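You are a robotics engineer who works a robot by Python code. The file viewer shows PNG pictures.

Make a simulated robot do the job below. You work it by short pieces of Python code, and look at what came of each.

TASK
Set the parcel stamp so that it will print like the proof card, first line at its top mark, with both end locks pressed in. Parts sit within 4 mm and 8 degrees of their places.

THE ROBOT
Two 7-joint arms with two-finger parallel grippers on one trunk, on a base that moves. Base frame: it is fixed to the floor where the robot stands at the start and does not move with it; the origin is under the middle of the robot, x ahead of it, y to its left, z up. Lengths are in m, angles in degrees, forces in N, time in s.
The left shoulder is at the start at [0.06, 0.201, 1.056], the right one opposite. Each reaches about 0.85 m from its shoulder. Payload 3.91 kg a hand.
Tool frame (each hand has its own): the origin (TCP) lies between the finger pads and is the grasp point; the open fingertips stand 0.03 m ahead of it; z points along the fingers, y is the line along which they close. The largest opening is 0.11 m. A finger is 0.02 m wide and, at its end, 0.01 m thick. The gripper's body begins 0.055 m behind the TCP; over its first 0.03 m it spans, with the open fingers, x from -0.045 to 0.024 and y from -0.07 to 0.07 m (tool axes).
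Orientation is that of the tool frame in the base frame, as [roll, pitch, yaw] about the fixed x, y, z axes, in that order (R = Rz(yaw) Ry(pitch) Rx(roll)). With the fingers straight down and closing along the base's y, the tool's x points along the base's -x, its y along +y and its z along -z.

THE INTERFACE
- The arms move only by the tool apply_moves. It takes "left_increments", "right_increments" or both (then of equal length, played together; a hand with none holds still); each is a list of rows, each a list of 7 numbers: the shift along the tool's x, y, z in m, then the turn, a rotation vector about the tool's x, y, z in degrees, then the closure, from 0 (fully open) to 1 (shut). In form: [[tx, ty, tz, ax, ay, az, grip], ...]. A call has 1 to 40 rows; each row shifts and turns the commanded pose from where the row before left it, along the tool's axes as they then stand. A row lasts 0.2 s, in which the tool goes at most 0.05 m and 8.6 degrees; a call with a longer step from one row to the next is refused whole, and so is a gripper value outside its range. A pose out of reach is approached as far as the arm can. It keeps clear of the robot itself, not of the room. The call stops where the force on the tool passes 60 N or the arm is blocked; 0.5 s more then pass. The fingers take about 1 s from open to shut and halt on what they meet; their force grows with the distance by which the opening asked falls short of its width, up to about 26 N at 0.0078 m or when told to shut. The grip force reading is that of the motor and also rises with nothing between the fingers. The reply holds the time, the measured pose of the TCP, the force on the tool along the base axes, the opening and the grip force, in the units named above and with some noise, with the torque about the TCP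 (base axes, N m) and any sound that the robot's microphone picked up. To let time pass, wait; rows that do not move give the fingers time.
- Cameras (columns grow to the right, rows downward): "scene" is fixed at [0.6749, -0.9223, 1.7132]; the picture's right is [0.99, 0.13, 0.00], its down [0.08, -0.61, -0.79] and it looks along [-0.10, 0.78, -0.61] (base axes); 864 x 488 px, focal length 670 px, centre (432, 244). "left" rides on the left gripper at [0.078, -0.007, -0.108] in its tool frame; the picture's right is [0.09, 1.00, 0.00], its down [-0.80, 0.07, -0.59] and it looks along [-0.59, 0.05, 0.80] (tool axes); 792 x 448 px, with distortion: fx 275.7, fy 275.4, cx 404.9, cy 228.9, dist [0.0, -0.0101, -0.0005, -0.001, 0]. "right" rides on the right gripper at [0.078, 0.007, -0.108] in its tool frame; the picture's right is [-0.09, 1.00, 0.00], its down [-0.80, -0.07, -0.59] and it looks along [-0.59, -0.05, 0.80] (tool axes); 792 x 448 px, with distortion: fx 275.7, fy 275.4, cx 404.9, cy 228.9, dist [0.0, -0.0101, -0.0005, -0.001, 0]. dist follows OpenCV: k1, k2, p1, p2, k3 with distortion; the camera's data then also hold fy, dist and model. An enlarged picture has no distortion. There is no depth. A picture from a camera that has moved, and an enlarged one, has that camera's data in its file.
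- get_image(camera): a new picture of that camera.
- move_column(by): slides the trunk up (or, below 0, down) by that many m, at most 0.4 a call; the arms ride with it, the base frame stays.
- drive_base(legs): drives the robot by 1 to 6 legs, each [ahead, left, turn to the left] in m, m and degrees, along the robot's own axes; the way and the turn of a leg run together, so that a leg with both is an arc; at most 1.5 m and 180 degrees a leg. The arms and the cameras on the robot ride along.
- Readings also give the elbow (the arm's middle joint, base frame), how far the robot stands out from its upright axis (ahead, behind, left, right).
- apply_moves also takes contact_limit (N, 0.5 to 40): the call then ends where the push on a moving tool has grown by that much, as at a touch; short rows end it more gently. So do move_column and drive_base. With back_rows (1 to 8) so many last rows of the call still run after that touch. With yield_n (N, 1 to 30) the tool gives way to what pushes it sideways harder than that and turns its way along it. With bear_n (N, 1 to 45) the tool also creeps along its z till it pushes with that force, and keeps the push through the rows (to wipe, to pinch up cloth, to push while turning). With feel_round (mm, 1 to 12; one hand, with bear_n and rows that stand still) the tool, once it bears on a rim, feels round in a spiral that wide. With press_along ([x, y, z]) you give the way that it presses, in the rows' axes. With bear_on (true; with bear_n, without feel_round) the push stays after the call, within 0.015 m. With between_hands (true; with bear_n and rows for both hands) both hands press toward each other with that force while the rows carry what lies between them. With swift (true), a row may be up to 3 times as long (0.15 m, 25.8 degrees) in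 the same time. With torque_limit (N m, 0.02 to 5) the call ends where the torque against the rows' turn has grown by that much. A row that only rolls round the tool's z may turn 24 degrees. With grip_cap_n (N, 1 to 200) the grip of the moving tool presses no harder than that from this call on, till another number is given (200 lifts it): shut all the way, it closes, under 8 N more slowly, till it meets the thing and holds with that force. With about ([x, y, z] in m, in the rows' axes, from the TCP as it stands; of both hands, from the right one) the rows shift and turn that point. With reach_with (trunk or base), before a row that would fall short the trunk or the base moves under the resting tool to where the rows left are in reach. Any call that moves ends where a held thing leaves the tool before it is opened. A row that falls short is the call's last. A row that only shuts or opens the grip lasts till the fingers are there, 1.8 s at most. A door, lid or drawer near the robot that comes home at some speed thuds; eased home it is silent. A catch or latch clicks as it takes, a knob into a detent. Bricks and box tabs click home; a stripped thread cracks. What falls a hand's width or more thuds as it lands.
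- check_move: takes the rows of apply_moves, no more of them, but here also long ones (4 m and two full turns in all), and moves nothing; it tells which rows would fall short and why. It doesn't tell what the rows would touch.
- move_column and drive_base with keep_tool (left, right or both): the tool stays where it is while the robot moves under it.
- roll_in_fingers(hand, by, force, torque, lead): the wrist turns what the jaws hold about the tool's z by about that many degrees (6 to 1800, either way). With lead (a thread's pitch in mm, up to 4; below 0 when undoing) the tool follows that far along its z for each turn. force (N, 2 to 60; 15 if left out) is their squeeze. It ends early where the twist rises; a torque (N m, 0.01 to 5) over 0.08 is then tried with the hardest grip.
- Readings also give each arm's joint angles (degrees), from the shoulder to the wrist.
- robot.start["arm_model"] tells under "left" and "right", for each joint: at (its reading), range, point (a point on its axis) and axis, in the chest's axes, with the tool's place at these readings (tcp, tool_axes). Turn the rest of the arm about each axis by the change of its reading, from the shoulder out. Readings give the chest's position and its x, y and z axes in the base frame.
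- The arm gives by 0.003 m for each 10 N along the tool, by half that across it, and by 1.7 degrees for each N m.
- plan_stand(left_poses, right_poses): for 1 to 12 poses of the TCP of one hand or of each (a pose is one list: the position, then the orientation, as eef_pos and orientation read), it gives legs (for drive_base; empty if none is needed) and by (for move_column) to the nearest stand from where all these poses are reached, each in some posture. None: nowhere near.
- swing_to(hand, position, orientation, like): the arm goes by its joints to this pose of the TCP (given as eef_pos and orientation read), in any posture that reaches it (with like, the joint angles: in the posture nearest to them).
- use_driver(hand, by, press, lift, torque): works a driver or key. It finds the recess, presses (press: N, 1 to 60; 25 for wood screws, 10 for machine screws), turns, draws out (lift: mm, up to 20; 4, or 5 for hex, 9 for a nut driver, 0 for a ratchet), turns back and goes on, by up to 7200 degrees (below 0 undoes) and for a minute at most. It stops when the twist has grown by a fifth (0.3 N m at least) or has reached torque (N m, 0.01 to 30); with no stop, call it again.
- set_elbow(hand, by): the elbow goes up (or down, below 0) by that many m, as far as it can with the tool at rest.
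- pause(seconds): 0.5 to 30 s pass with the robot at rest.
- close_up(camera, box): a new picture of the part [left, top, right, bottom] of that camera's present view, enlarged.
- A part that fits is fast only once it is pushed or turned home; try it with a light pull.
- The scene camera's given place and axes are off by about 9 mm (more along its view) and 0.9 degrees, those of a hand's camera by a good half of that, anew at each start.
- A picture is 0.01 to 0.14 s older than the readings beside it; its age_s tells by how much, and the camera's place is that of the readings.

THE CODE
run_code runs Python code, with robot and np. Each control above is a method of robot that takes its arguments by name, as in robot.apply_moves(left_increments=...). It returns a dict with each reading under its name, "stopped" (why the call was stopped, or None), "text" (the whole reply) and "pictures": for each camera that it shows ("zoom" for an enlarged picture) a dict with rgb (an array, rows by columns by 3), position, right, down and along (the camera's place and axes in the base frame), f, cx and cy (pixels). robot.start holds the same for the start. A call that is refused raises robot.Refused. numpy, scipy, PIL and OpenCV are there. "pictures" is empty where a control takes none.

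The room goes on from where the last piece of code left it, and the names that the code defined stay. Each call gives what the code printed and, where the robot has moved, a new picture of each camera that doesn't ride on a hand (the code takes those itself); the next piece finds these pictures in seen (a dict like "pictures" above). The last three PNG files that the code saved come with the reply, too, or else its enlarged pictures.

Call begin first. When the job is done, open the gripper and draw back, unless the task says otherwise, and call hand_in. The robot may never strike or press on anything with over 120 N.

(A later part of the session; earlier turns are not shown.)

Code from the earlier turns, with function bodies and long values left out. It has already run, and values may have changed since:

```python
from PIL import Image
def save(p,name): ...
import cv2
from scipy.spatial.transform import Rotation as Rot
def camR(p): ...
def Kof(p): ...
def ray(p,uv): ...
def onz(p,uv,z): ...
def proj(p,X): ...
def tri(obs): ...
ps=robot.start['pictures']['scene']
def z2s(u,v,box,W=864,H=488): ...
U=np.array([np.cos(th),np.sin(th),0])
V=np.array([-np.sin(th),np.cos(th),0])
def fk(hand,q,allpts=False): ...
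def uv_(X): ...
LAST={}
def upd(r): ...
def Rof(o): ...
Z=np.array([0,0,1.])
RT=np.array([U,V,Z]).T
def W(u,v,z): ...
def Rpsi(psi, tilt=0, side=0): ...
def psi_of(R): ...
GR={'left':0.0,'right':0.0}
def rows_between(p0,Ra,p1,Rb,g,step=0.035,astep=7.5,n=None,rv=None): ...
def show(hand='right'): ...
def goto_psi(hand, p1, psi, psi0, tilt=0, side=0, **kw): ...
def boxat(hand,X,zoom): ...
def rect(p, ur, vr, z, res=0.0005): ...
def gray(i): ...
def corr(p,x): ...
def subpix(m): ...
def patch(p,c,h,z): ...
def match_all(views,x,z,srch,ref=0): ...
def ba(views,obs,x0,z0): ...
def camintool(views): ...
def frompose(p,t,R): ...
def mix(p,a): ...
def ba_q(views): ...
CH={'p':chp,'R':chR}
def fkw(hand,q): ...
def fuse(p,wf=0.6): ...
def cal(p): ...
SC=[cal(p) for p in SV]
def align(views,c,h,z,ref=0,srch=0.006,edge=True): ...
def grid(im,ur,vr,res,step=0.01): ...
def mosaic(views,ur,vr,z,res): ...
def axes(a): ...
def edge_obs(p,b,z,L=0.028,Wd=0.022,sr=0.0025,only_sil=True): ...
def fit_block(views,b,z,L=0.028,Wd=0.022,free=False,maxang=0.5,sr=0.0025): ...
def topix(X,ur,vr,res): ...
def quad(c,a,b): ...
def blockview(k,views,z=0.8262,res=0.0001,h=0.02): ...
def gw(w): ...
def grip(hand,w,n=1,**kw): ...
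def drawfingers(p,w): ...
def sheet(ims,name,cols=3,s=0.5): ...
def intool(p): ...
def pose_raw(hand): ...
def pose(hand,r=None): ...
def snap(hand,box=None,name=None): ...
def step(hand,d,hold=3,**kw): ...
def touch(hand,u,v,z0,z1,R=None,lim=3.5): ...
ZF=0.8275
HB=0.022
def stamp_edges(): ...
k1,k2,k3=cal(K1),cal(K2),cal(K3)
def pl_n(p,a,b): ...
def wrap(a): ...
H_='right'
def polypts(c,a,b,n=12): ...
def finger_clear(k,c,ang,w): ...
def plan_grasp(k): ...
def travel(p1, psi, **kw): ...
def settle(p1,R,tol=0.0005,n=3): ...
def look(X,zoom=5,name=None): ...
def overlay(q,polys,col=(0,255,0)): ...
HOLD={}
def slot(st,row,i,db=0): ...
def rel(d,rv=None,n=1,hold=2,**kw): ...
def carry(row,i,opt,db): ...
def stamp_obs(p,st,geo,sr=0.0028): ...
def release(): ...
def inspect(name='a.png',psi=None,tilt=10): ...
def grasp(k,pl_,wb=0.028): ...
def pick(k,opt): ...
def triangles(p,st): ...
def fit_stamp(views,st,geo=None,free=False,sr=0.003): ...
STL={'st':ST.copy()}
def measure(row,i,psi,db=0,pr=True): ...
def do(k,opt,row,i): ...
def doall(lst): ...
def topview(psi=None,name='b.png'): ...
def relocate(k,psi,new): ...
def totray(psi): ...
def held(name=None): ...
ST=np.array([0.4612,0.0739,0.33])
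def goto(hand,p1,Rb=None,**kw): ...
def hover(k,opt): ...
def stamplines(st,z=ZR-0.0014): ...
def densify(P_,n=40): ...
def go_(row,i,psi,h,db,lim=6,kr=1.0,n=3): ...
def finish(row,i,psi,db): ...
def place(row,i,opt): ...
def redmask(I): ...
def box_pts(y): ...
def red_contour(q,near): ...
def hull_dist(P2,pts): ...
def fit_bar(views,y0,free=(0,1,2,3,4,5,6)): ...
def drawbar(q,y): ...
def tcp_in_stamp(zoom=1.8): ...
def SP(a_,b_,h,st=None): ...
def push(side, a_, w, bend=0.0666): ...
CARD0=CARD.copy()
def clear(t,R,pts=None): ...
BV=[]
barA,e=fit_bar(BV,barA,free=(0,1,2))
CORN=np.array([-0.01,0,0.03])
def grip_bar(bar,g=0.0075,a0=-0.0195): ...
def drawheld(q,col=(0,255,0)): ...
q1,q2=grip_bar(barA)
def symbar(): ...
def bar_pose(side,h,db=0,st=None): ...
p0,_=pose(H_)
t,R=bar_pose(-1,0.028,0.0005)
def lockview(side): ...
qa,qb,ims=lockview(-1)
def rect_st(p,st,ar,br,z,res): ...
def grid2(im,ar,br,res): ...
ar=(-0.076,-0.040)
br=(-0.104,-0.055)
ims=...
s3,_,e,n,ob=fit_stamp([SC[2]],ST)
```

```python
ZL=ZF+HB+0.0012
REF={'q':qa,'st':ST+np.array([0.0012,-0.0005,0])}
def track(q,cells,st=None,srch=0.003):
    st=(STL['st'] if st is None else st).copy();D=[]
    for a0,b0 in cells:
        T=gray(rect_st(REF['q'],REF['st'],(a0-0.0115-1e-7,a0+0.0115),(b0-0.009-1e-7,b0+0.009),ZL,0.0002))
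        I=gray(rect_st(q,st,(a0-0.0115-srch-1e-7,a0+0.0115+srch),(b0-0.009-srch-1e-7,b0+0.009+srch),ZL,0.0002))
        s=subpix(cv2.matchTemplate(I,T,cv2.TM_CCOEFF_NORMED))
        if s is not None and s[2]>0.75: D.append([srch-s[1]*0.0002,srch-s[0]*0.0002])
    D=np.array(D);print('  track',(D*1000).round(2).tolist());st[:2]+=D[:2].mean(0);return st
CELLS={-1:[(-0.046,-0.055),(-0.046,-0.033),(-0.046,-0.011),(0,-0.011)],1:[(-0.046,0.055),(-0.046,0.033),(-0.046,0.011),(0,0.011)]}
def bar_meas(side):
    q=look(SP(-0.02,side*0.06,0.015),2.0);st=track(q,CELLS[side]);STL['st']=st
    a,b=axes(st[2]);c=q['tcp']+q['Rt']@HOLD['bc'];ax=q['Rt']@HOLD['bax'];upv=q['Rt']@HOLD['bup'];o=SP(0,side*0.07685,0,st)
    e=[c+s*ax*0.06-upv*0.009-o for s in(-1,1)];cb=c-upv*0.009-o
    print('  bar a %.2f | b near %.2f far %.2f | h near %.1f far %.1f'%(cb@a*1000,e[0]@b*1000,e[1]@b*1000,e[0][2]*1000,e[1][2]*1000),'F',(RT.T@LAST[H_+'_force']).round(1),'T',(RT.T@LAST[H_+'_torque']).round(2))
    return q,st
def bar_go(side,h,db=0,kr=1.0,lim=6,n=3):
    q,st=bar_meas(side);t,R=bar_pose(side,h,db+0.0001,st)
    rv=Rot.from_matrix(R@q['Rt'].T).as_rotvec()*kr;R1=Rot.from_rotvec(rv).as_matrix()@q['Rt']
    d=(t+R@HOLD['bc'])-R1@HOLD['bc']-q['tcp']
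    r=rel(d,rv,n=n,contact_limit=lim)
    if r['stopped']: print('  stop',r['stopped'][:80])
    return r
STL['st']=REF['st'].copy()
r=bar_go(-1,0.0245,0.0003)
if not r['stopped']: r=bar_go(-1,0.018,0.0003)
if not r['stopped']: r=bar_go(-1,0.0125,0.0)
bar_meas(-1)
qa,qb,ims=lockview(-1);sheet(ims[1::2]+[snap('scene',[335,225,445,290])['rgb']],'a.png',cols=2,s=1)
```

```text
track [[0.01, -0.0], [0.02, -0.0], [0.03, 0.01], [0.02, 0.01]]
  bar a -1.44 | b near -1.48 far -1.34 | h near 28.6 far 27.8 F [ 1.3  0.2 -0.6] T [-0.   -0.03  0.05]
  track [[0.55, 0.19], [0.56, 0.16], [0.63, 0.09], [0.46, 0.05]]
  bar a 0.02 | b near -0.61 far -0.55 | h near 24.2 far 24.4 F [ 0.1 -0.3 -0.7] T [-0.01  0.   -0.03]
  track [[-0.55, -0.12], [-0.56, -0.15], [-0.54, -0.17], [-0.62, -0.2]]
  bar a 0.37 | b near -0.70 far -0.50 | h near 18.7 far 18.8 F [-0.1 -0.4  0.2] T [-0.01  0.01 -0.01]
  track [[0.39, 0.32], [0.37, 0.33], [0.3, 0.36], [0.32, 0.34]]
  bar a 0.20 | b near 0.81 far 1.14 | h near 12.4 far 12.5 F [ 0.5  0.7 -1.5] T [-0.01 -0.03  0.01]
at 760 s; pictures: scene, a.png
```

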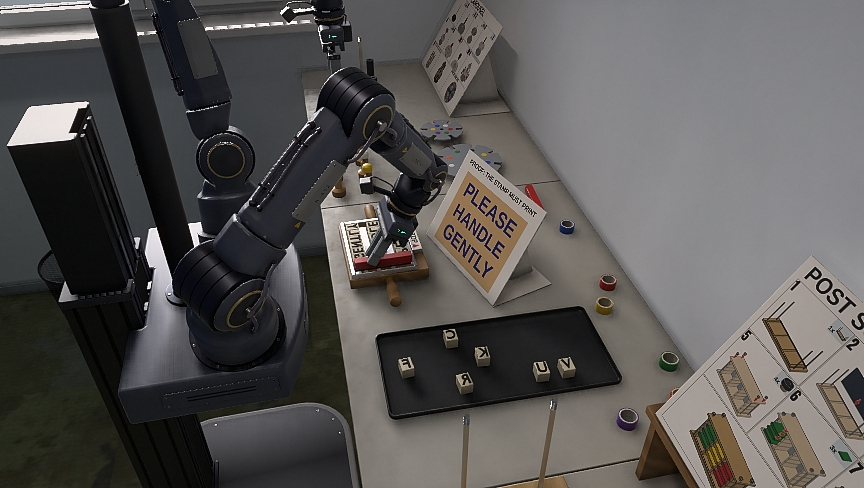

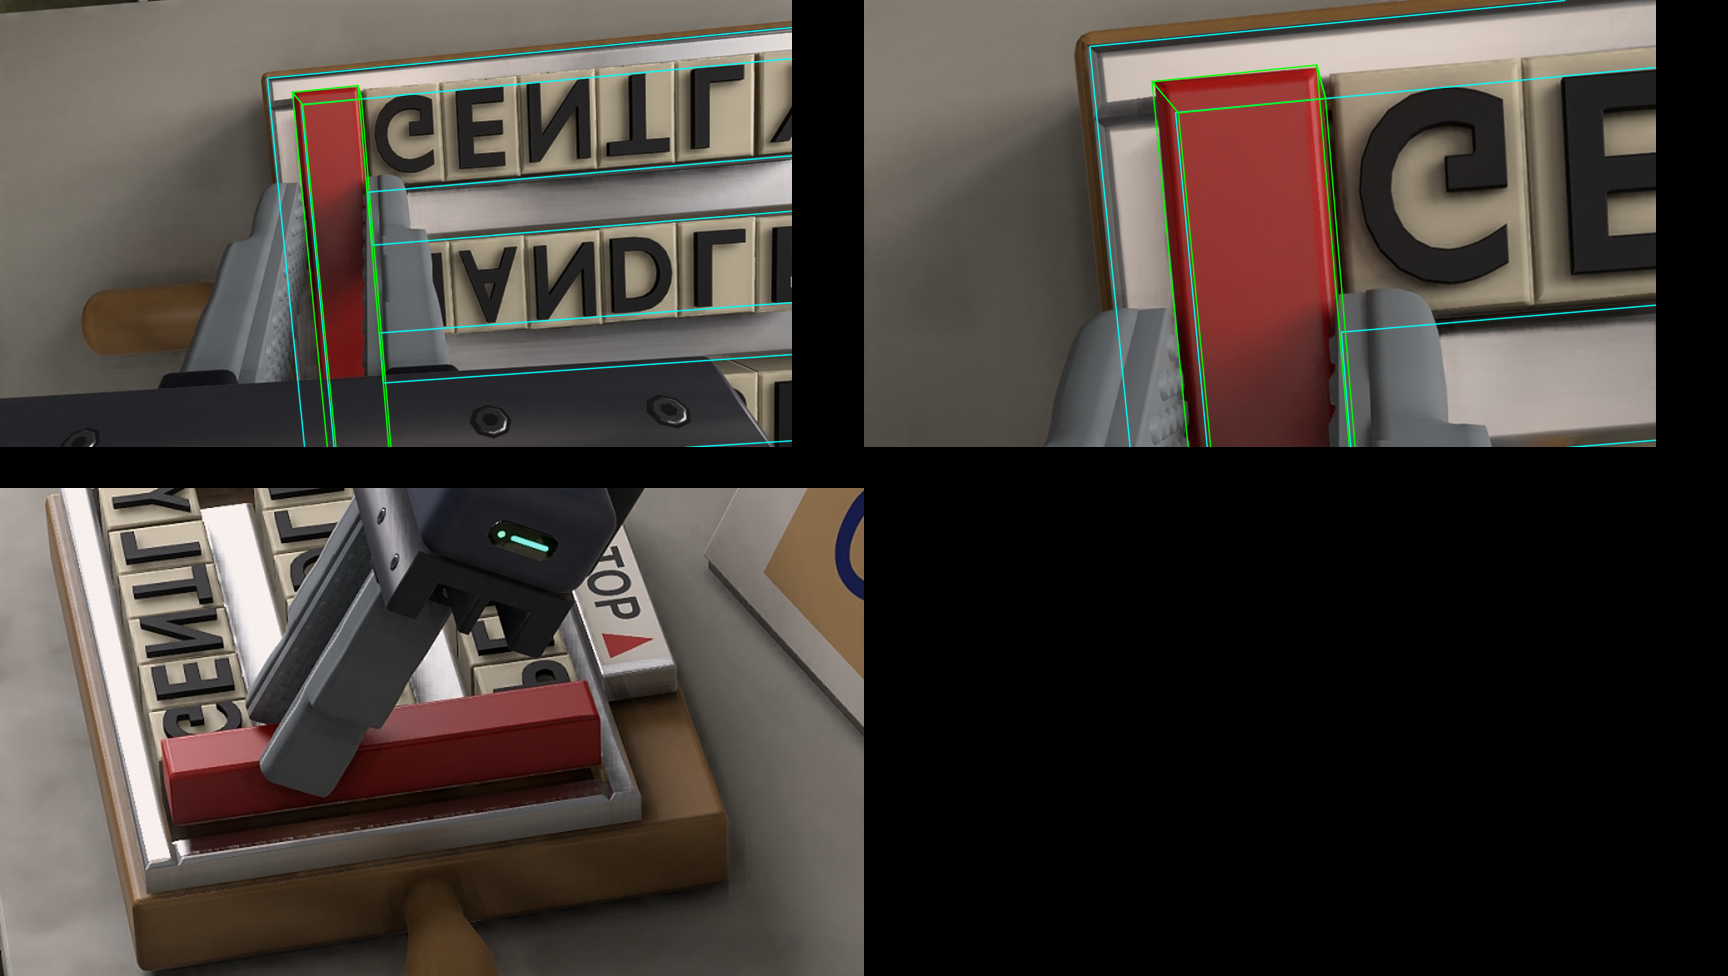

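```python
def bar_go(side,h,db=0,kr=1.0,lim=6,n=3,gain=1.0):
    q,st=bar_meas(side);t,R=bar_pose(side,h,db+0.0001,st)
    rv=Rot.from_matrix(R@q['Rt'].T).as_rotvec()*kr;R1=Rot.from_rotvec(rv).as_matrix()@q['Rt']
    d=((t+R@HOLD['bc'])-(q['tcp']+q['Rt']@HOLD['bc']))*[gain,gain,1]+(q['Rt']-R1)@HOLD['bc']
    r=rel(d,rv,n=n,contact_limit=lim)
    if r['stopped']: print('  stop',r['stopped'][:80])
    return r
r=bar_go(-1,0.011,0.0,kr=0.5,gain=0.6,n=2)
if not r['stopped']: r=bar_go(-1,0.009,0.0,kr=0.3,gain=0.5,n=2)
if not r['stopped']: r=bar_go(-1,0.0065,0.0,kr=0.0,gain=0.5,n=3)
bar_meas(-1);print(r['text'][-300:])
qa,qb,ims=lockview(-1);sheet(ims[0::2]+[snap('scene',[335,225,445,290])['rgb']],'a.png',cols=2,s=1)
```

```text
track [[0.01, -0.01], [-0.01, -0.0], [-0.04, -0.01], [-0.03, 0.01]]
  bar a 0.20 | b near 0.82 far 1.15 | h near 12.4 far 12.5 F [ 0.5  0.7 -1.5] T [-0.01 -0.03  0.01]
  track [[-0.0, -0.09], [-0.01, -0.09], [0.05, -0.1], [0.03, -0.12]]
  bar a -0.35 | b near -0.20 far 0.01 | h near 10.8 far 10.9 F [-0.4 -0.6 -1.1] T [-0.01 -0.02  0.01]
  track [[0.22, 0.05], [0.22, 0.07], [0.15, 0.1], [0.31, 0.06]]
  bar a -0.46 | b near -0.08 far 0.11 | h near 9.0 far 9.2 F [-0.3 -0.2 -1.2] T [-0.02  0.02  0.  ]
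  track [[-0.23, -0.17], [-0.23, -0.21], [-0.26, -0.25], [-0.34, -0.25]]
  bar a -0.07 | b near 0.80 far 0.86 | h near 6.0 far 6.0 F [-0.5  2.1  0.2] T [0.08 0.08 0.2 ]
about the tool's z of: [180.0, -260.0]
trunk travel left (down, up): [-0.501, 0.089]
robot x, y, heading: [0.1353, -0.025, 19.6]
stands out: [0.499, 0.287, 0.495, 0.296]
chest position: [0.1352, -0.0252, 1.0573]
chest axes: [[0.9422, 0.335, -0.0013], [-0.335, 0.9422, -0.0014], [0.0008, 0.0017, 1.0]]
at 763 s; pictures: scene, a.png
```

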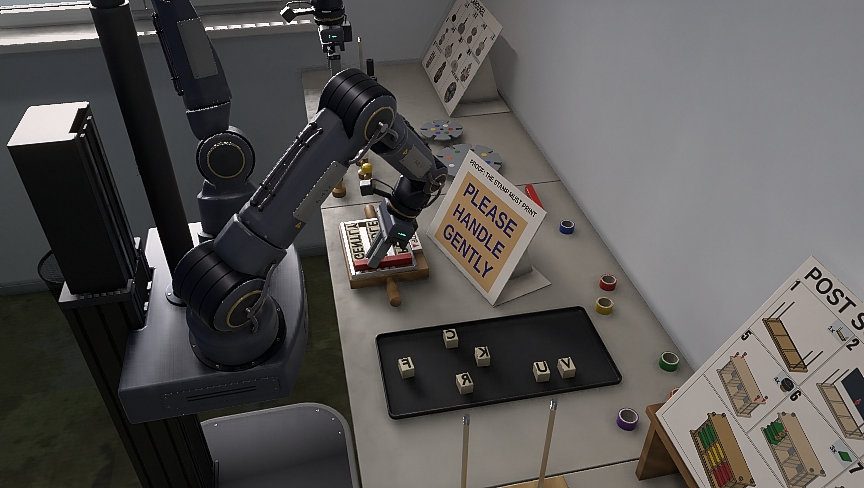

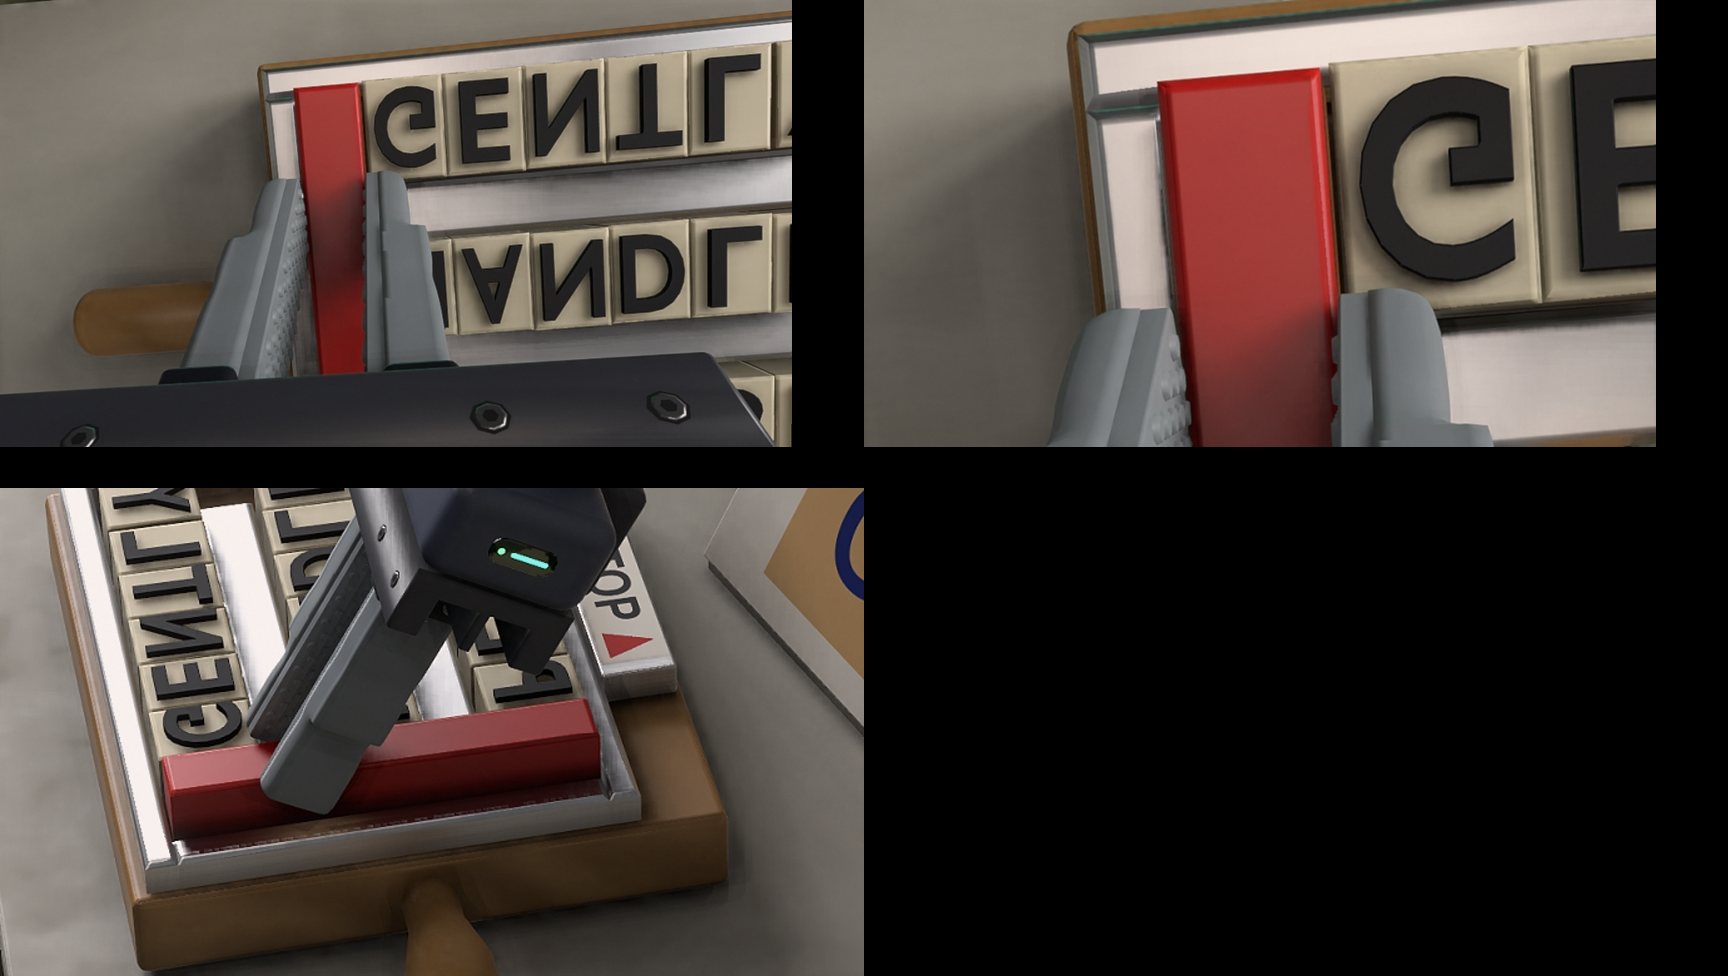

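```python
r=grip(H_,0.0235,3);show();print([l for l in r['text'].split('\n') if 'sound' in l or 'hear' in l])
rel(Z*0.012,n=3,hold=0,contact_limit=6);rel(Z*0.03,n=2,hold=2);show()
q=look(SP(-0.01,-0.06,0.015),2.2);s1=snap('scene',[335,225,445,290])
sheet([q['rgb'],s1['rgb']],'a.png',cols=2,s=1)
```

```text
right uvz [ 0.4502 -0.0023  0.8738] psi 0.3 zaxis [-0.501 -0.005 -0.866] F [0.1, 0.2, 1.0] w 0.024 gf 0.0 q [-35.1, 58.8, -2.5, 90.8, 3.9, 66.0, 36.1] stop None t 764.3
[]
right uvz [ 0.452  -0.0029  0.9172] psi 0.3 zaxis [-0.5   -0.004 -0.866] F [-0.1, 0.0, -0.6] w 0.024 gf 0.0 q [-36.3, 53.9, -2.2, 90.2, 4.1, 71.4, 37.5] stop None t 766.3
at 766 s; pictures: scene, a.png
```

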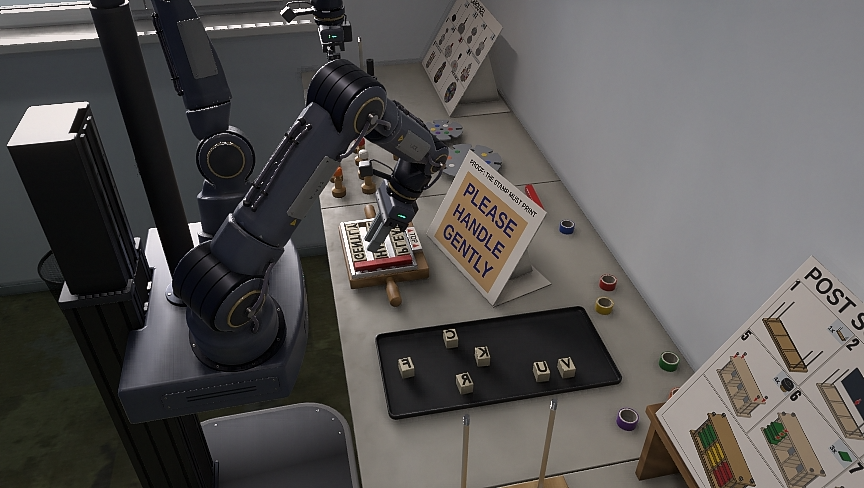

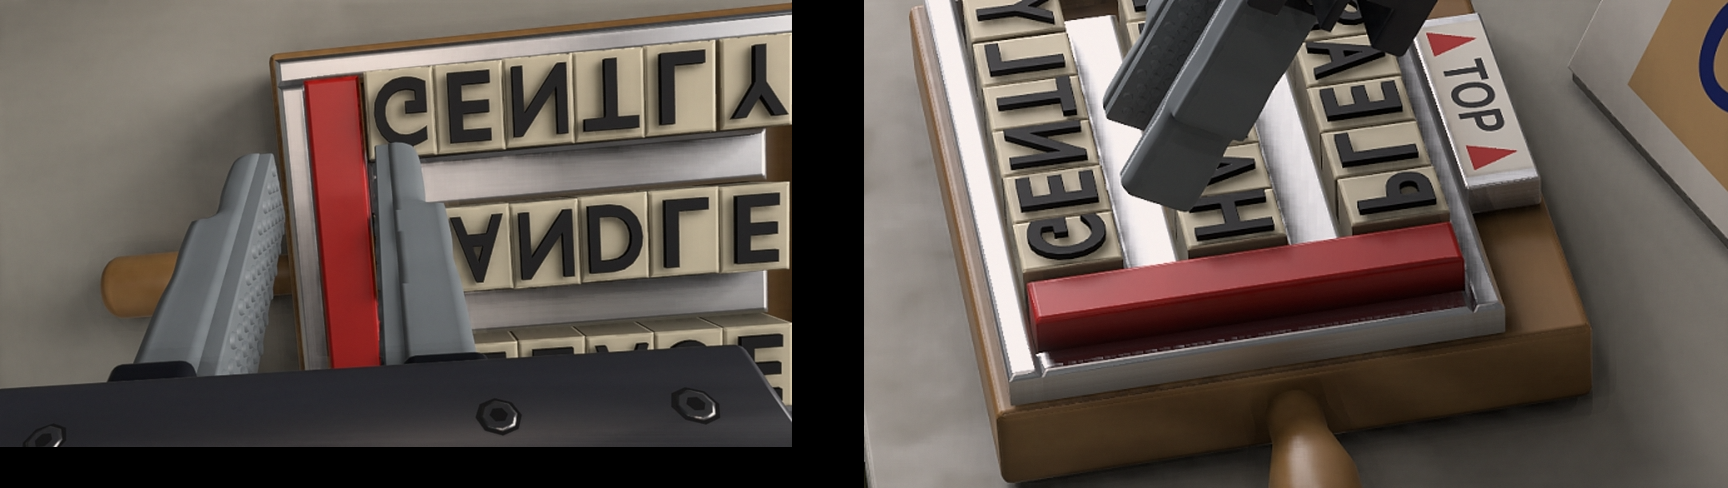

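```python
def extra(r): return [l for l in r['text'].split('\n') if not any(l.startswith(k) for k in('time','left','right','trunk','robot','stands','chest'))]
def press_setup(side,psi,w=0.05,a0=0.0):
    GR[H_]=gw(w);R=Rpsi(psi+ST[2]);STL['st']=ST.copy()
    travel(SP(a0,side*0.0795,0.085),psi+ST[2],quiet=True);goto(H_,SP(a0,side*0.0795,0.062),R,hold=2,quiet=True)
    x,q=tcp_in_stamp()
    rel(U*(a0-x[0])+V*(side*0.0795-x[1])+Z*(0.0255-x[2]),n=3,contact_limit=5)
    x,q=tcp_in_stamp();return q
q=press_setup(-1,90)
ims=[q['rgb']]
for i in range(16):
    r=rel(-Z*0.001,n=1,hold=3);t,_=pose(H_);fz=r['right_force'][2]
    print(i,'tip h %.1f'%((t[2]-0.03-ZF)*1000),'F',(RT.T@r['right_force']).round(1),'T',(RT.T@r['right_torque']).round(2),extra(r))
    if fz>18: break
ims+=[look(SP(0,-0.077,0.015),2.5)['rgb'],snap('scene',[335,225,445,290])['rgb']];sheet(ims,'a.png',cols=2,s=1)
```

```text
tip a,b,h [ -0.7 -78.5  31.7] [0 0] 9 st [0. 0. 0.] F [ 1.  -0.2 -0.4]
  tip a,b,h [  0.2 -78.8  25.5] [0 0] 9 st [-0.  0.  0.] F [ 0.   0.7 -1. ]
0 tip h 24.6 F [-0.  -0.7  0.1] T [-0.01  0.04  0.  ] []
1 tip h 24.5 F [-0.1 -0.2 -0.4] T [-0.   -0.01 -0.04] []
2 tip h 22.9 F [ 0.9  0.3 -0.3] T [-0.02  0.02 -0.03] []
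3 tip h 22.6 F [-0.2  0.1 -0.7] T [ 0.01 -0.01  0.01] []
4 tip h 21.3 F [-0.5 -0.8  0.4] T [-0.01  0.    0.02] []
5 tip h 20.3 F [-0.4 -0.2  0.2] T [ 0.02  0.   -0.03] []
6 tip h 20.1 F [-0.9 -0.5  3.7] T [ 0.02  0.02 -0.01] ['heard: snap']
7 tip h 20.0 F [-1.2 -1.3  4.7] T [ 0.02 -0.01 -0.03] []
8 tip h 20.0 F [-2.  -1.6  7.8] T [-0.    0.02  0.  ] []
9 tip h 19.6 F [-1.7 -0.7 10.4] T [-0.04  0.04 -0.01] []
10 tip h 19.8 F [-2.  -2.6 12.8] T [-0.03  0.05 -0.03] []
11 tip h 19.8 F [-1.8 -2.9 17.9] T [-0.01  0.08  0.  ] []
12 tip h 19.8 F [-2.3 -3.9 20.1] T [-0.05  0.06  0.  ] []
at 783 s; pictures: scene, a.png
```

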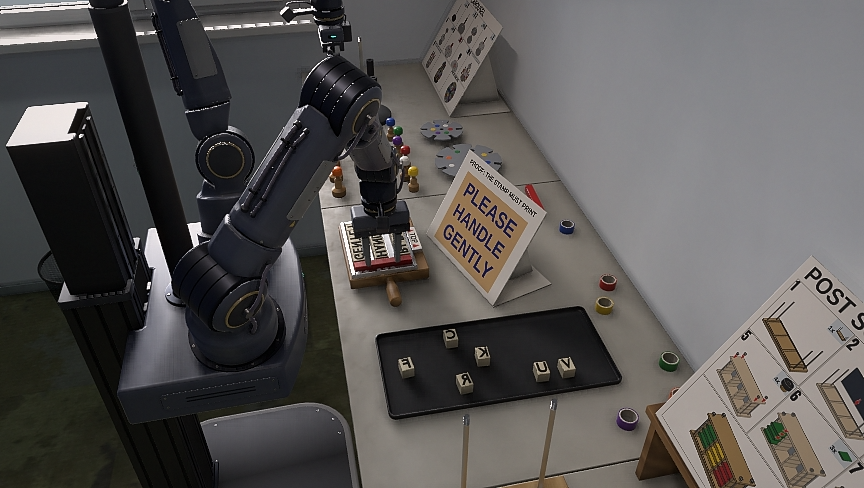

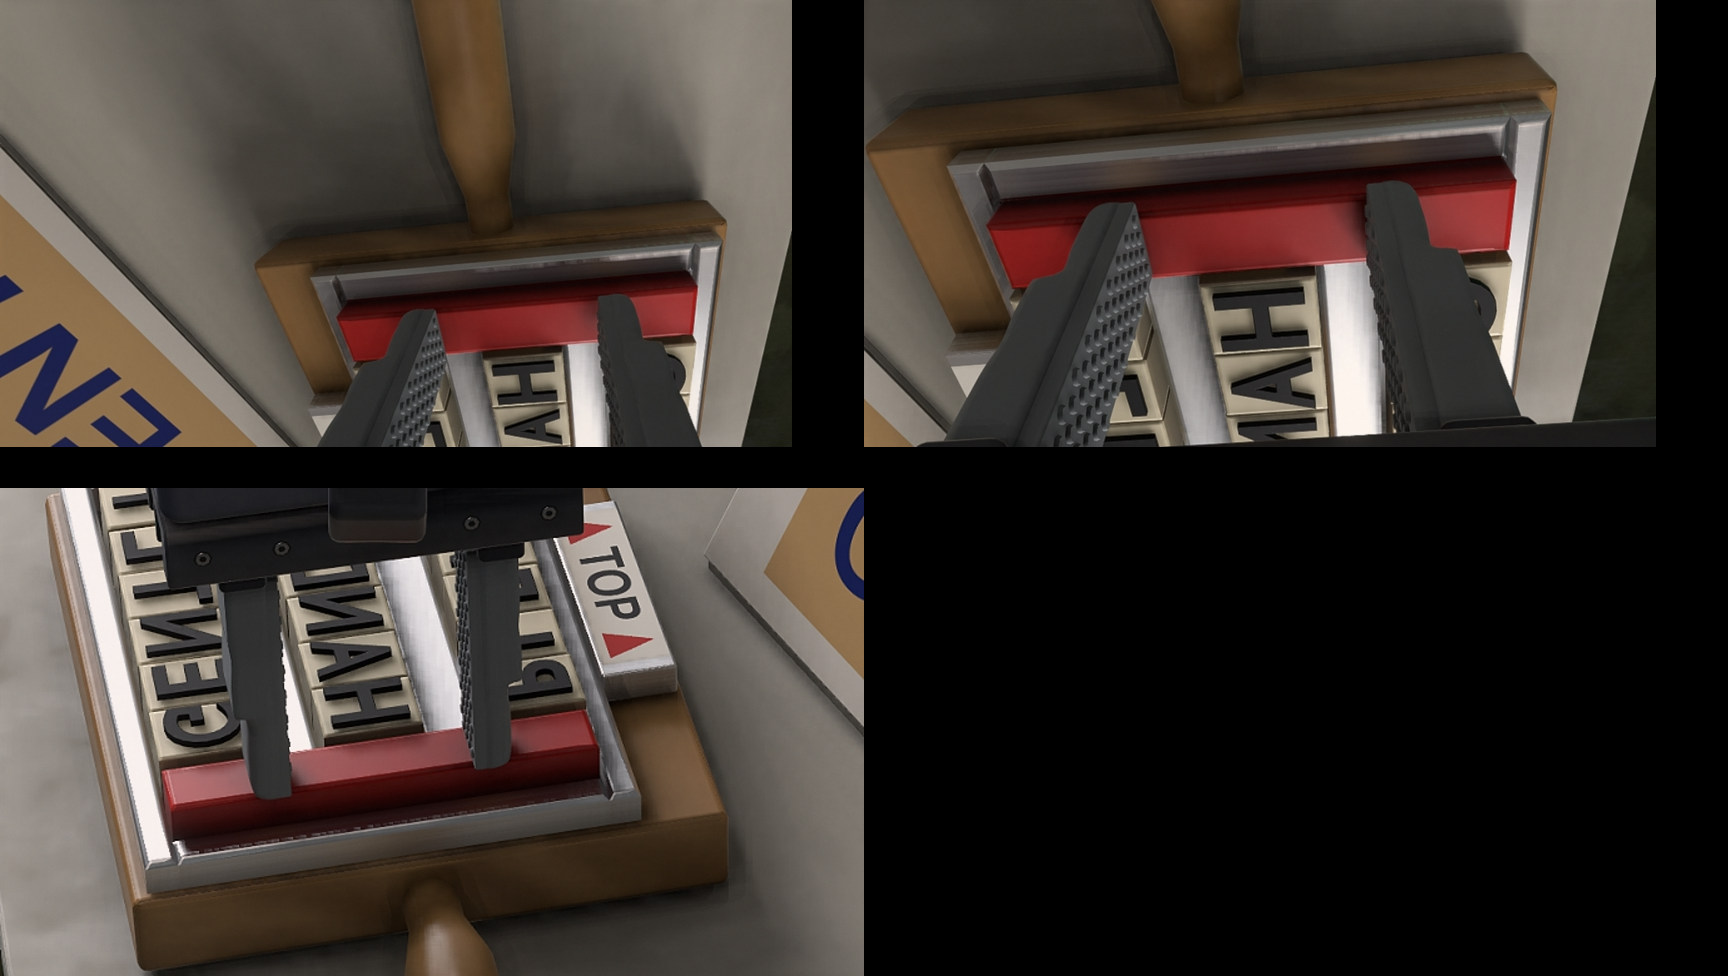

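```python
for i in range(4):
    r=rel(-Z*0.001,n=1,hold=3);t,_=pose(H_);fz=r['right_force'][2]
    print(i,'tip h %.1f'%((t[2]-0.03-ZF)*1000),'F',(RT.T@r['right_force']).round(1),extra(r))
    if fz>30: break
rel(Z*0.014,n=4,hold=0);r=rel(Z*0.035,n=2,hold=1);print(extra(r))
GR[H_]=gw(0.02);goto(H_,W(0.50,-0.135,0.91),Rpsi(90),quiet=True)
print('table',touch(H_,0.51,-0.135,0.845,0.822,Rpsi(90)))
goto(H_,W(0.51,-0.135,0.92),quiet=True)
```

```text
0 tip h 19.5 F [-2.6 -1.4 22.1] []
1 tip h 19.6 F [-2.9 -3.5 24.8] []
2 tip h 19.6 F [-2.9 -3.9 27.5] []
3 tip h 19.6 F [-1.2 -4.9 30.4] []
[]
STOPPED stopped in row 13 (right hand): the force on the tool changed by as much as was asked; the commanded pose now lies on the row's line, as far along as the tool got
right uvz [ 0.5099 -0.1347  0.8296] psi 89.7 zaxis [ 0.001 -0.003 -1.   ] F [-2.0, 0.5, 1.7] w 0.0202 gf 0.1 q [-17.7, 47.0, 2.1, 114.1, -40.9, 32.5, -32.6] stop None t 794.6
table 0.799563148682845
at 796 s; pictures: scene
```

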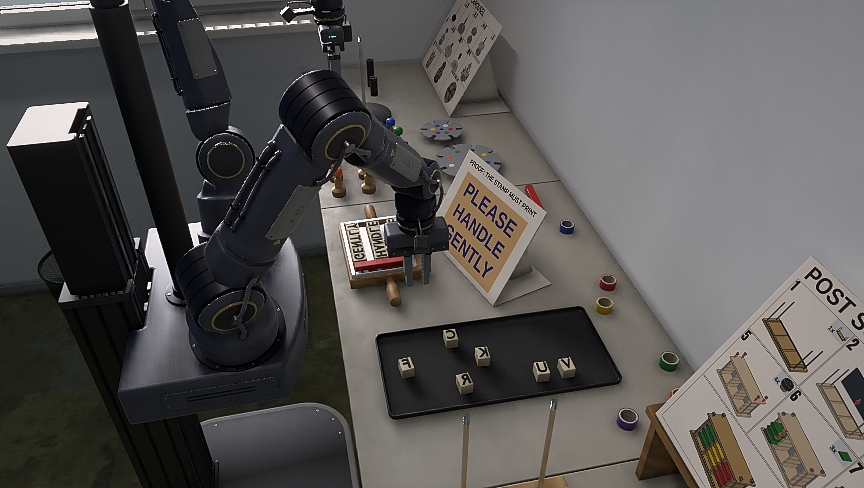

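```python
travel(W(0.47,-0.28,0.98),0,quiet=True)
def lookL(X,zoom): return cal(snap('left',boxat('left',X,zoom)))
LL=[];LLf=[]
X2=W(0.83,0.2,0.81)
for u,v,z,psi,tilt in [(0.62,0.30,1.12,0,-5),(0.72,0.30,1.08,0,-5),(0.72,0.36,1.02,-45,-5)]:
    goto('left',W(u,v,z),Rpsi(psi,tilt),hold=3);LLf.append(cal(snap('left')));LL.append(lookL(X2,2.2))
sheet([x['rgb'] for pr_ in zip(LLf,LL) for x in pr_],'a.png',cols=2,s=1)
```

```text
left uvz [0.6186 0.3029 1.1166] psi 0.0 zaxis [ 0.087  0.003 -0.996] F [0.1, 0.0, -0.1] w 0.11 gf 0.0 q [0.2, 20.6, -12.0, 71.9, -14.7, 79.1, -10.9] stop None t 801.4
left uvz [0.7204 0.2967 1.0841] psi -0.1 zaxis [ 0.093 -0.002 -0.996] F [0.5, -0.8, -0.4] w 0.11 gf 0.0 q [2.8, 40.3, -10.7, 47.4, -11.6, 83.7, -11.6] stop None t 803.0
left uvz [0.7192 0.3605 1.0196] psi -44.7 zaxis [ 0.055 -0.065 -0.996] F [-0.3, 0.2, -0.8] w 0.11 gf 0.1 q [16.3, 46.5, -1.9, 42.5, -13.2, 83.1, -62.6] stop None t 804.8
at 805 s; pictures: scene, a.png
```

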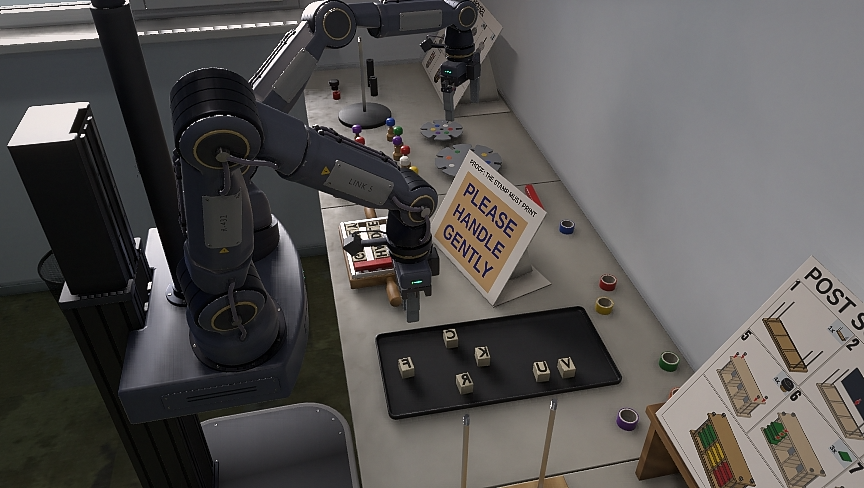

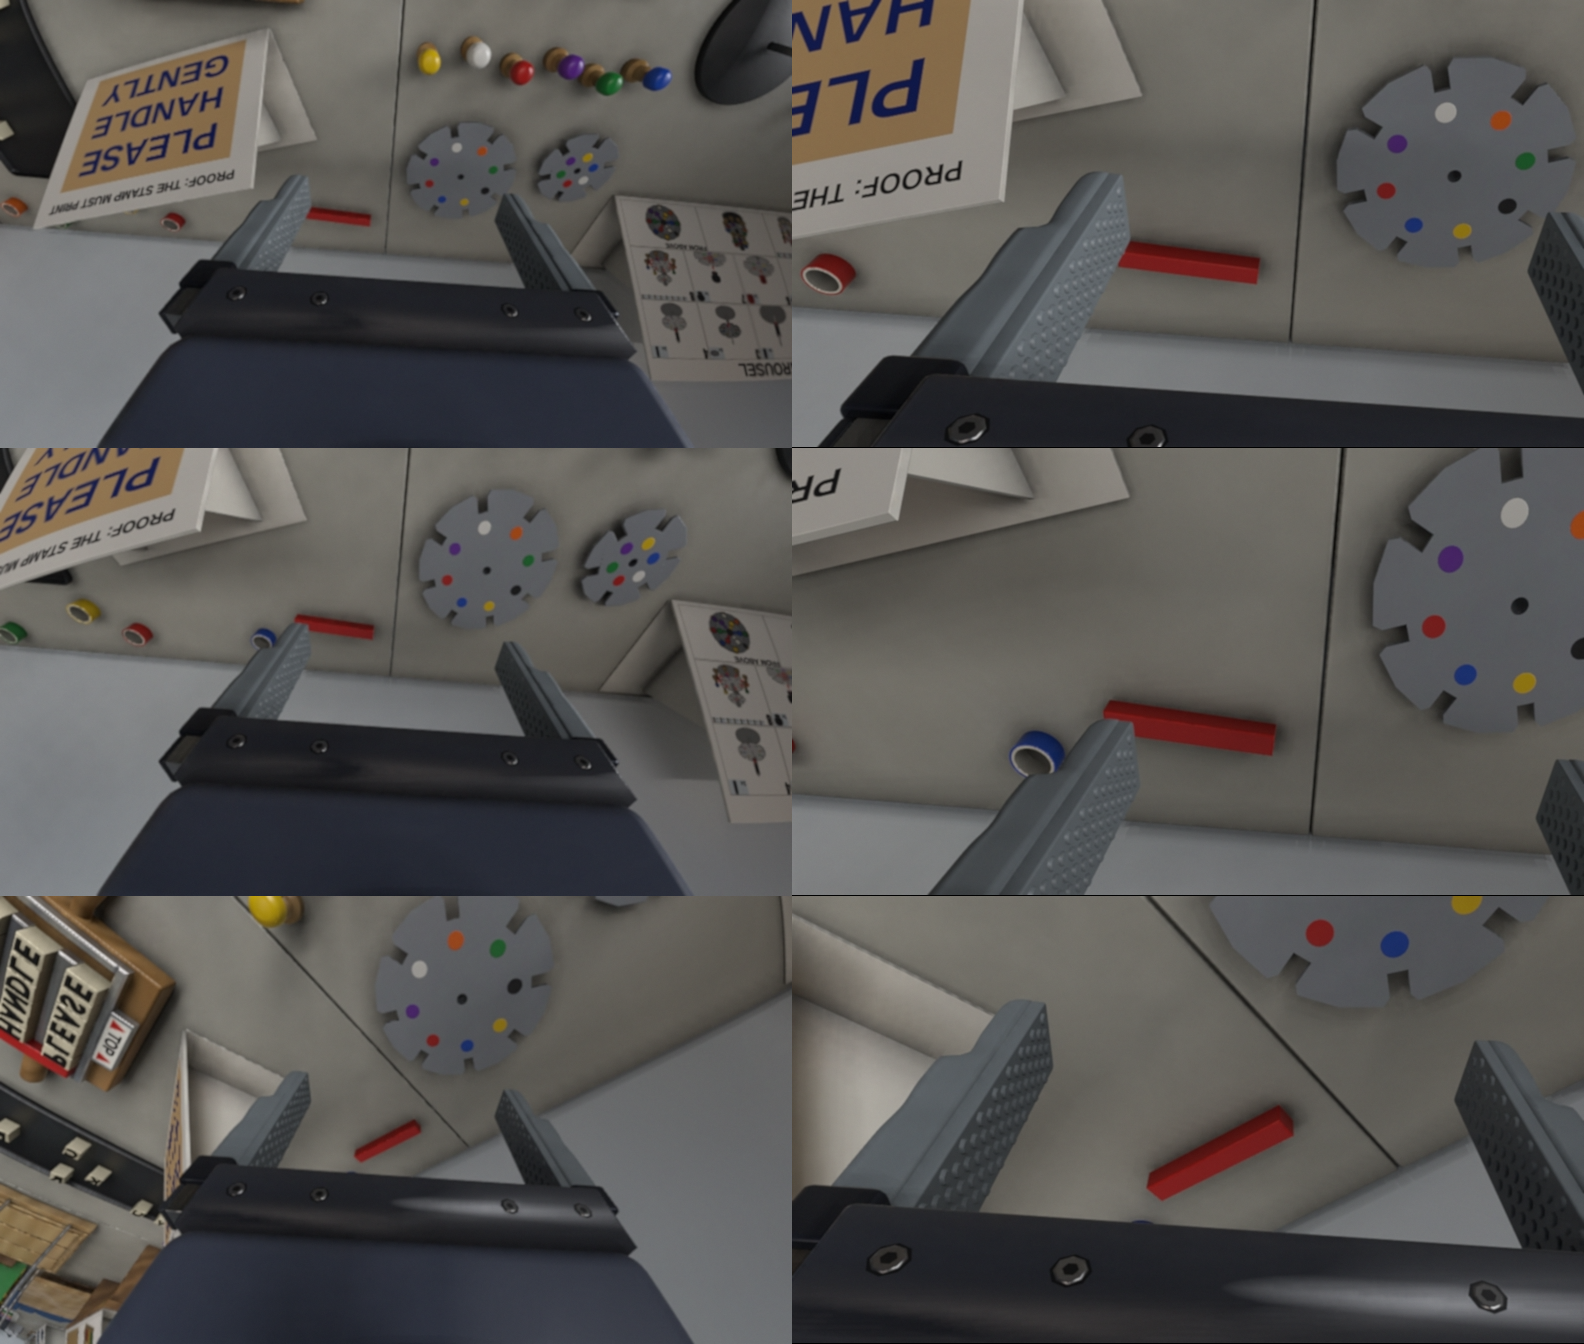

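```python
bar2,e=fit_bar(LL[1:],[0.85,0.2,90,0.1196,0.018,0.7997,0.8192],free=(0,1,2));print(bar2,e)
print('wall',uv_(onz(LLf[1],(390,677-448),0.80)),uv_(onz(LLf[1],(100,655-448),0.80)))
print('blue tape',uv_(onz(LLf[1],(263,637-448),0.81)),'card corner',uv_(tri([(LLf[0],(253,188)),(LLf[1],(200,530-448))])[0]),'triangle',uv_(onz(LLf[2],(120,1025-896),0.8376)),uv_(SP(0.0791,0.0285,0.01,ST)))
for z in (0.80,0.84,0.88): print('chest by K3',z,[uv_(onz(k3,(u_,v_-488),z))[:2] for u_,v_ in[(620,745),(660,672),(720,600),(785,530)]])
for z in (0.80,0.84,0.88): print('chest by SV1',z,[uv_(onz(SC[1],(u_-792,v_),z))[:2] for u_,v_ in[(1525,0),(1500,150),(1500,300),(1530,345),(1584,375)]])
for z in (0.80,0.84,0.88): print('chest by scene',z,[uv_(onz(ps,p_,z))[:2] for p_ in[(290,380),(305,335),(305,290),(296,250),(275,215)]])
R=Rpsi(-90+bar2[2]-90);o=Rot.from_matrix(R).as_euler('xyz',degrees=True)
print(robot.plan_stand(left_poses=[[*W(bar2[0],bar2[1]+0.02,z),*o] for z in(0.836,0.92)])['text'])
sheet([drawbar(q,bar2) for q in LL[1:]],'a.png',cols=2,s=1)
```

```text
[ 0.8456  0.2001 85.6859  0.1196  0.018   0.7997  0.8192] 13.262598755797983
wall [0.9795 0.288  0.8   ] [ 0.9759 -0.2335  0.8   ]
blue tape [0.9027 0.0782 0.81  ] card corner [0.6912 0.1611 0.9922] triangle [0.5429 0.1099 0.8376] [0.5401 0.1029 0.8375]
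chest by K3 0.8 [array([0.2568, 0.1083]), array([ 0.2878, -0.0788]), array([ 0.2775, -0.1882]), array([ 0.254 , -0.2658])]
chest by K3 0.84 [array([0.3075, 0.0464]), array([ 0.3345, -0.1163]), array([ 0.3256, -0.2116]), array([ 0.3051, -0.279 ])]
chest by K3 0.88 [array([ 0.3583, -0.0154]), array([ 0.3812, -0.1539]), array([ 0.3736, -0.2349]), array([ 0.3562, -0.2923])]
chest by SV1 0.8 [array([ 0.28  , -0.0126]), array([0.2773, 0.0528]), array([0.2579, 0.1409]), array([0.2308, 0.175 ]), array([0.1878, 0.2019])]
chest by SV1 0.84 [array([ 0.3046, -0.0052]), array([0.3023, 0.0503]), array([0.2858, 0.1253]), array([0.2628, 0.1543]), array([0.2263, 0.1771])]
chest by SV1 0.88 [array([0.3293, 0.0021]), array([0.3274, 0.0479]), array([0.3138, 0.1096]), array([0.2949, 0.1335]), array([0.2647, 0.1523])]
chest by scene 0.8 [array([ 0.2504, -0.2694]), array([ 0.2822, -0.1633]), array([ 0.289 , -0.0341]), array([0.2767, 0.1032]), array([0.2339, 0.248 ])]
chest by scene 0.84 [array([ 0.2542, -0.3054]), array([ 0.2846, -0.204 ]), array([ 0.2912, -0.0805]), array([0.2794, 0.0509]), array([0.2385, 0.1893])]
chest by scene 0.88 [array([ 0.258 , -0.3414]), array([ 0.2871, -0.2446]), array([ 0.2933, -0.1268]), array([ 0.2821, -0.0015]), array([0.243 , 0.1306])]
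legs: [[0.15, 0.0, 0.0], [0.0, 0.0, -30.0]]
by: -0.2
at 805 s; pictures: scene, a.png
```

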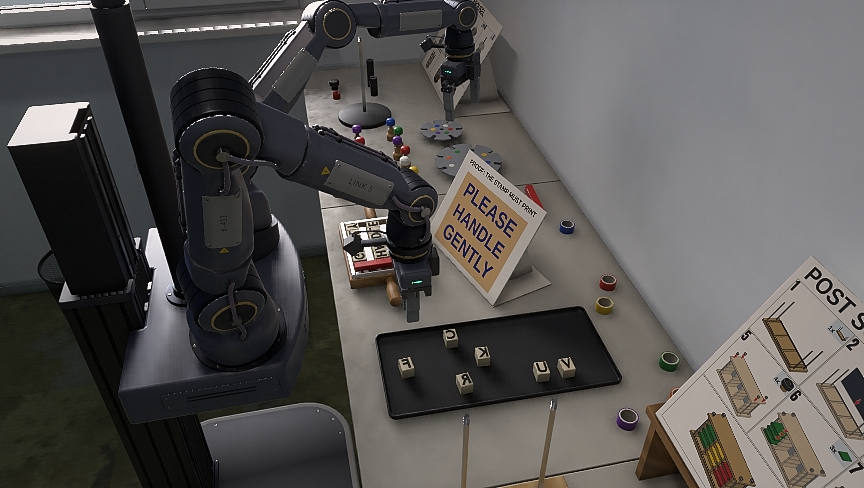

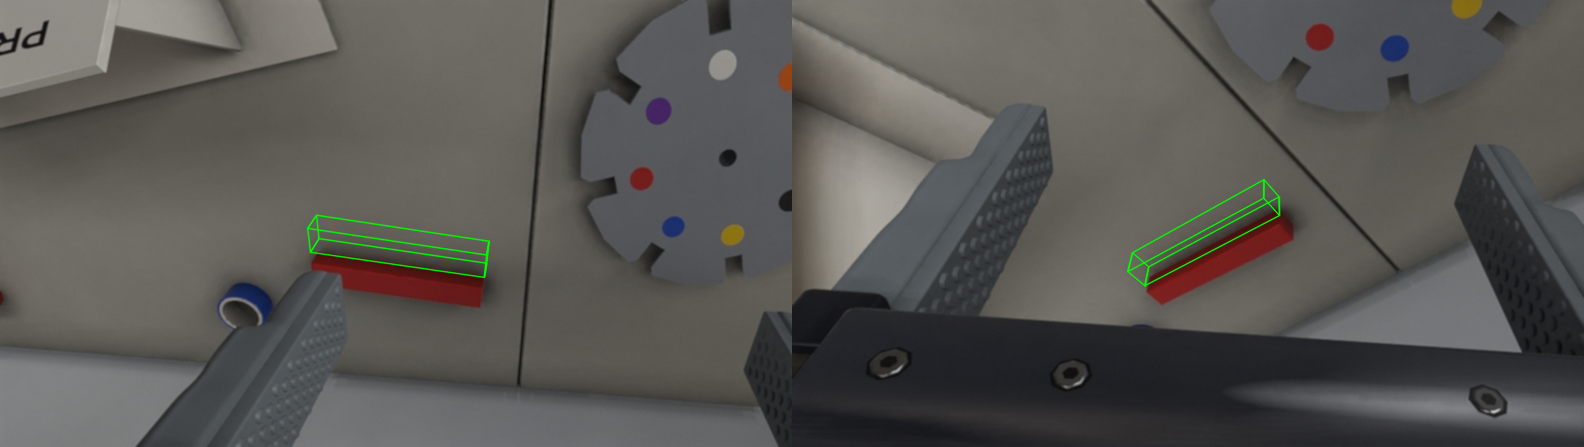

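```python
bar2,e=fit_bar(LL[1:],[0.875,0.2,88,0.1196,0.018,0.7997,0.8192],free=(0,1,2));print(bar2,e)
goto('left',W(0.58,0.42,1.07),Rpsi(-60),quiet=True)
r=upd(robot.move_column(by=0.06));print(r['stopped'],r['chest position'])
r=upd(robot.drive_base(legs=[[0.025,0,0],[0,0,-20]],contact_limit=10));print(r['text'])
def setchest(n=1):
    CH['p']=np.array(LAST['chest position']);CH['R']=Rot.from_matrix(np.array(LAST['chest axes']).T).as_matrix()
upd(robot.pause(seconds=0.5));setchest();show('left');show('right')
print('left shoulder',uv_(CH['p']+CH['R']@np.array([0.0587,0.2012,0])))
```

```text
[ 0.8719  0.1968 85.7804  0.1196  0.018   0.7997  0.8192] 2.965913867301714
None [0.1358, -0.0258, 1.1154]
time_s: 811.8
left_eef_pos: [0.6318, 0.4612, 1.1295]
left_orientation: [179.7, -0.2, 118.5]
left_force: [1.1, 0.0, 0.5]
left_torque: [0.0, -0.03, -0.03]
left_gripper_width: 0.11
left_grip_force: 0.1
left_joint angles: [23.5, 23.6, -2.3, 67.7, -17.6, 79.9, -84.7]
left_elbow: [0.3447, 0.3382, 1.3876]
right_eef_pos: [0.5046, -0.2372, 1.0396]
right_orientation: [179.7, 0.0, 178.8]
right_force: [0.1, -0.2, 0.1]
right_torque: [0.0, 0.01, 0.01]
right_gripper_width: 0.0201
right_grip_force: 0.1
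right_joint angles: [-16.1, 9.7, -11.2, 122.1, -22.7, 52.3, 20.2]
right_elbow: [0.2667, -0.318, 1.4337]
trunk travel left (down, up): [-0.56, 0.03]
robot x, y, heading: [0.1609, -0.0151, -0.9]
stands out: [0.534, 0.287, 0.575, 0.365]
chest position: [0.1597, -0.0163, 1.1164]
chest axes: [[0.9999, -0.0115, -0.0016], [0.0115, 0.9999, -0.0005], [0.0016, 0.0005, 1.0]]
left uvz [0.7465 0.2315 1.1304] psi -80.5 zaxis [ 0.005  0.004 -1.   ] F [-0.8, 0.2, -0.8] w 0.11 gf 0.0 q [23.5, 23.6, -2.3, 67.7, -17.6, 79.9, -84.7] stop None t 812.3
right uvz [ 0.4005 -0.3874  1.0393] psi -20.2 zaxis [ 0.003  0.005 -1.   ] F [-0.1, -0.1, -0.7] w 0.0201 gf 0.0 q [-16.1, 9.7, -11.2, 122.1, -22.7, 52.3, 20.2] stop None t 812.3
left shoulder [0.2686 0.1024 1.1162]
at 812 s; pictures: scene
```

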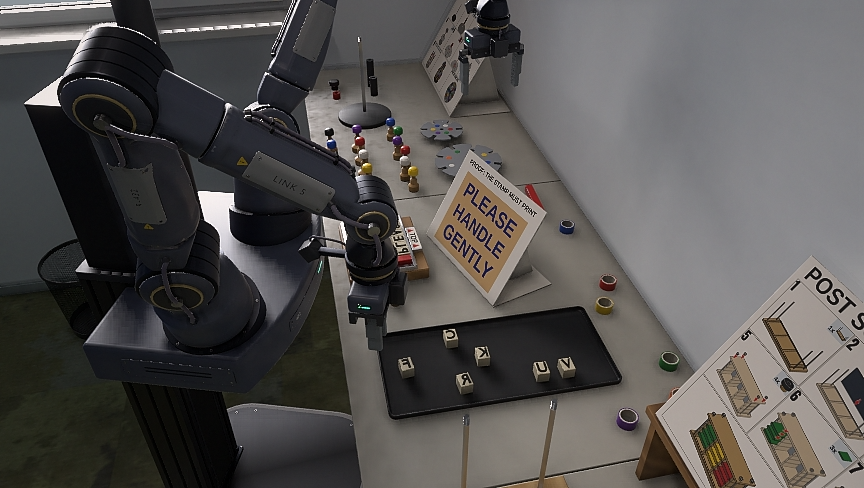

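```python
def armclear(hand):
    P_=fk(hand,LAST[hand+'_joint angles'],True)@CH['R'].T+CH['p']
    S=np.vstack([np.linspace(P_[1],P_[3],15),np.linspace(P_[3],P_[5],15)])
    return np.min(np.linalg.norm(S[:,None]-CARD0[None],axis=2))
Rl=Rpsi(bar2[2]-180);GR['left']=gw(0.05)
for u,v,z in [(0.82,0.24,1.04),(0.865,0.215,0.96),(0.872,0.21,0.90)]:
    r=goto('left',W(u,v,z),Rl,hold=2,step=0.025);print('  forearm axis to card',round(armclear('left'),3),extra(r))
pL=snap('left',boxat('left',pose('left')[0]-Z*0.05,2.0));qL=cal(pL)
b2,e=fit_bar([qL],bar2,free=(0,1,2));print(b2,e)
q2=dict(qL);q2['rgb']=drawfingers(pL,LAST['left_gripper_width']);Image.fromarray(drawbar(q2,b2)).save('a.png')
```

```text
left uvz [0.8195 0.2404 1.0404] psi -93.9 zaxis [-0.    -0.001 -1.   ] F [-0.4, -0.6, 0.2] w 0.0502 gf 0.0 q [28.0, 41.3, -0.1, 53.1, -18.0, 76.4, -99.5] stop None t 814.4
  forearm axis to card 0.281 []
left uvz [0.8652 0.2133 0.9616] psi -94.4 zaxis [-0.001 -0.001 -1.   ] F [-0.4, -0.1, 0.0] w 0.0502 gf 0.2 q [27.2, 55.8, -0.1, 41.1, -18.3, 74.4, -98.4] stop None t 815.7
  forearm axis to card 0.214 []
left uvz [0.8711 0.2116 0.8988] psi -94.4 zaxis [-0.001 -0.001 -1.   ] F [0.2, -0.2, 1.0] w 0.0502 gf 0.2 q [28.7, 62.4, -0.2, 39.3, -18.5, 69.4, -98.4] stop None t 816.9
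  forearm axis to card 0.168 []
[ 0.8678  0.195  85.4684  0.1196  0.018   0.7997  0.8192] 0.32549421240394805
at 817 s; pictures: scene, a.png
```

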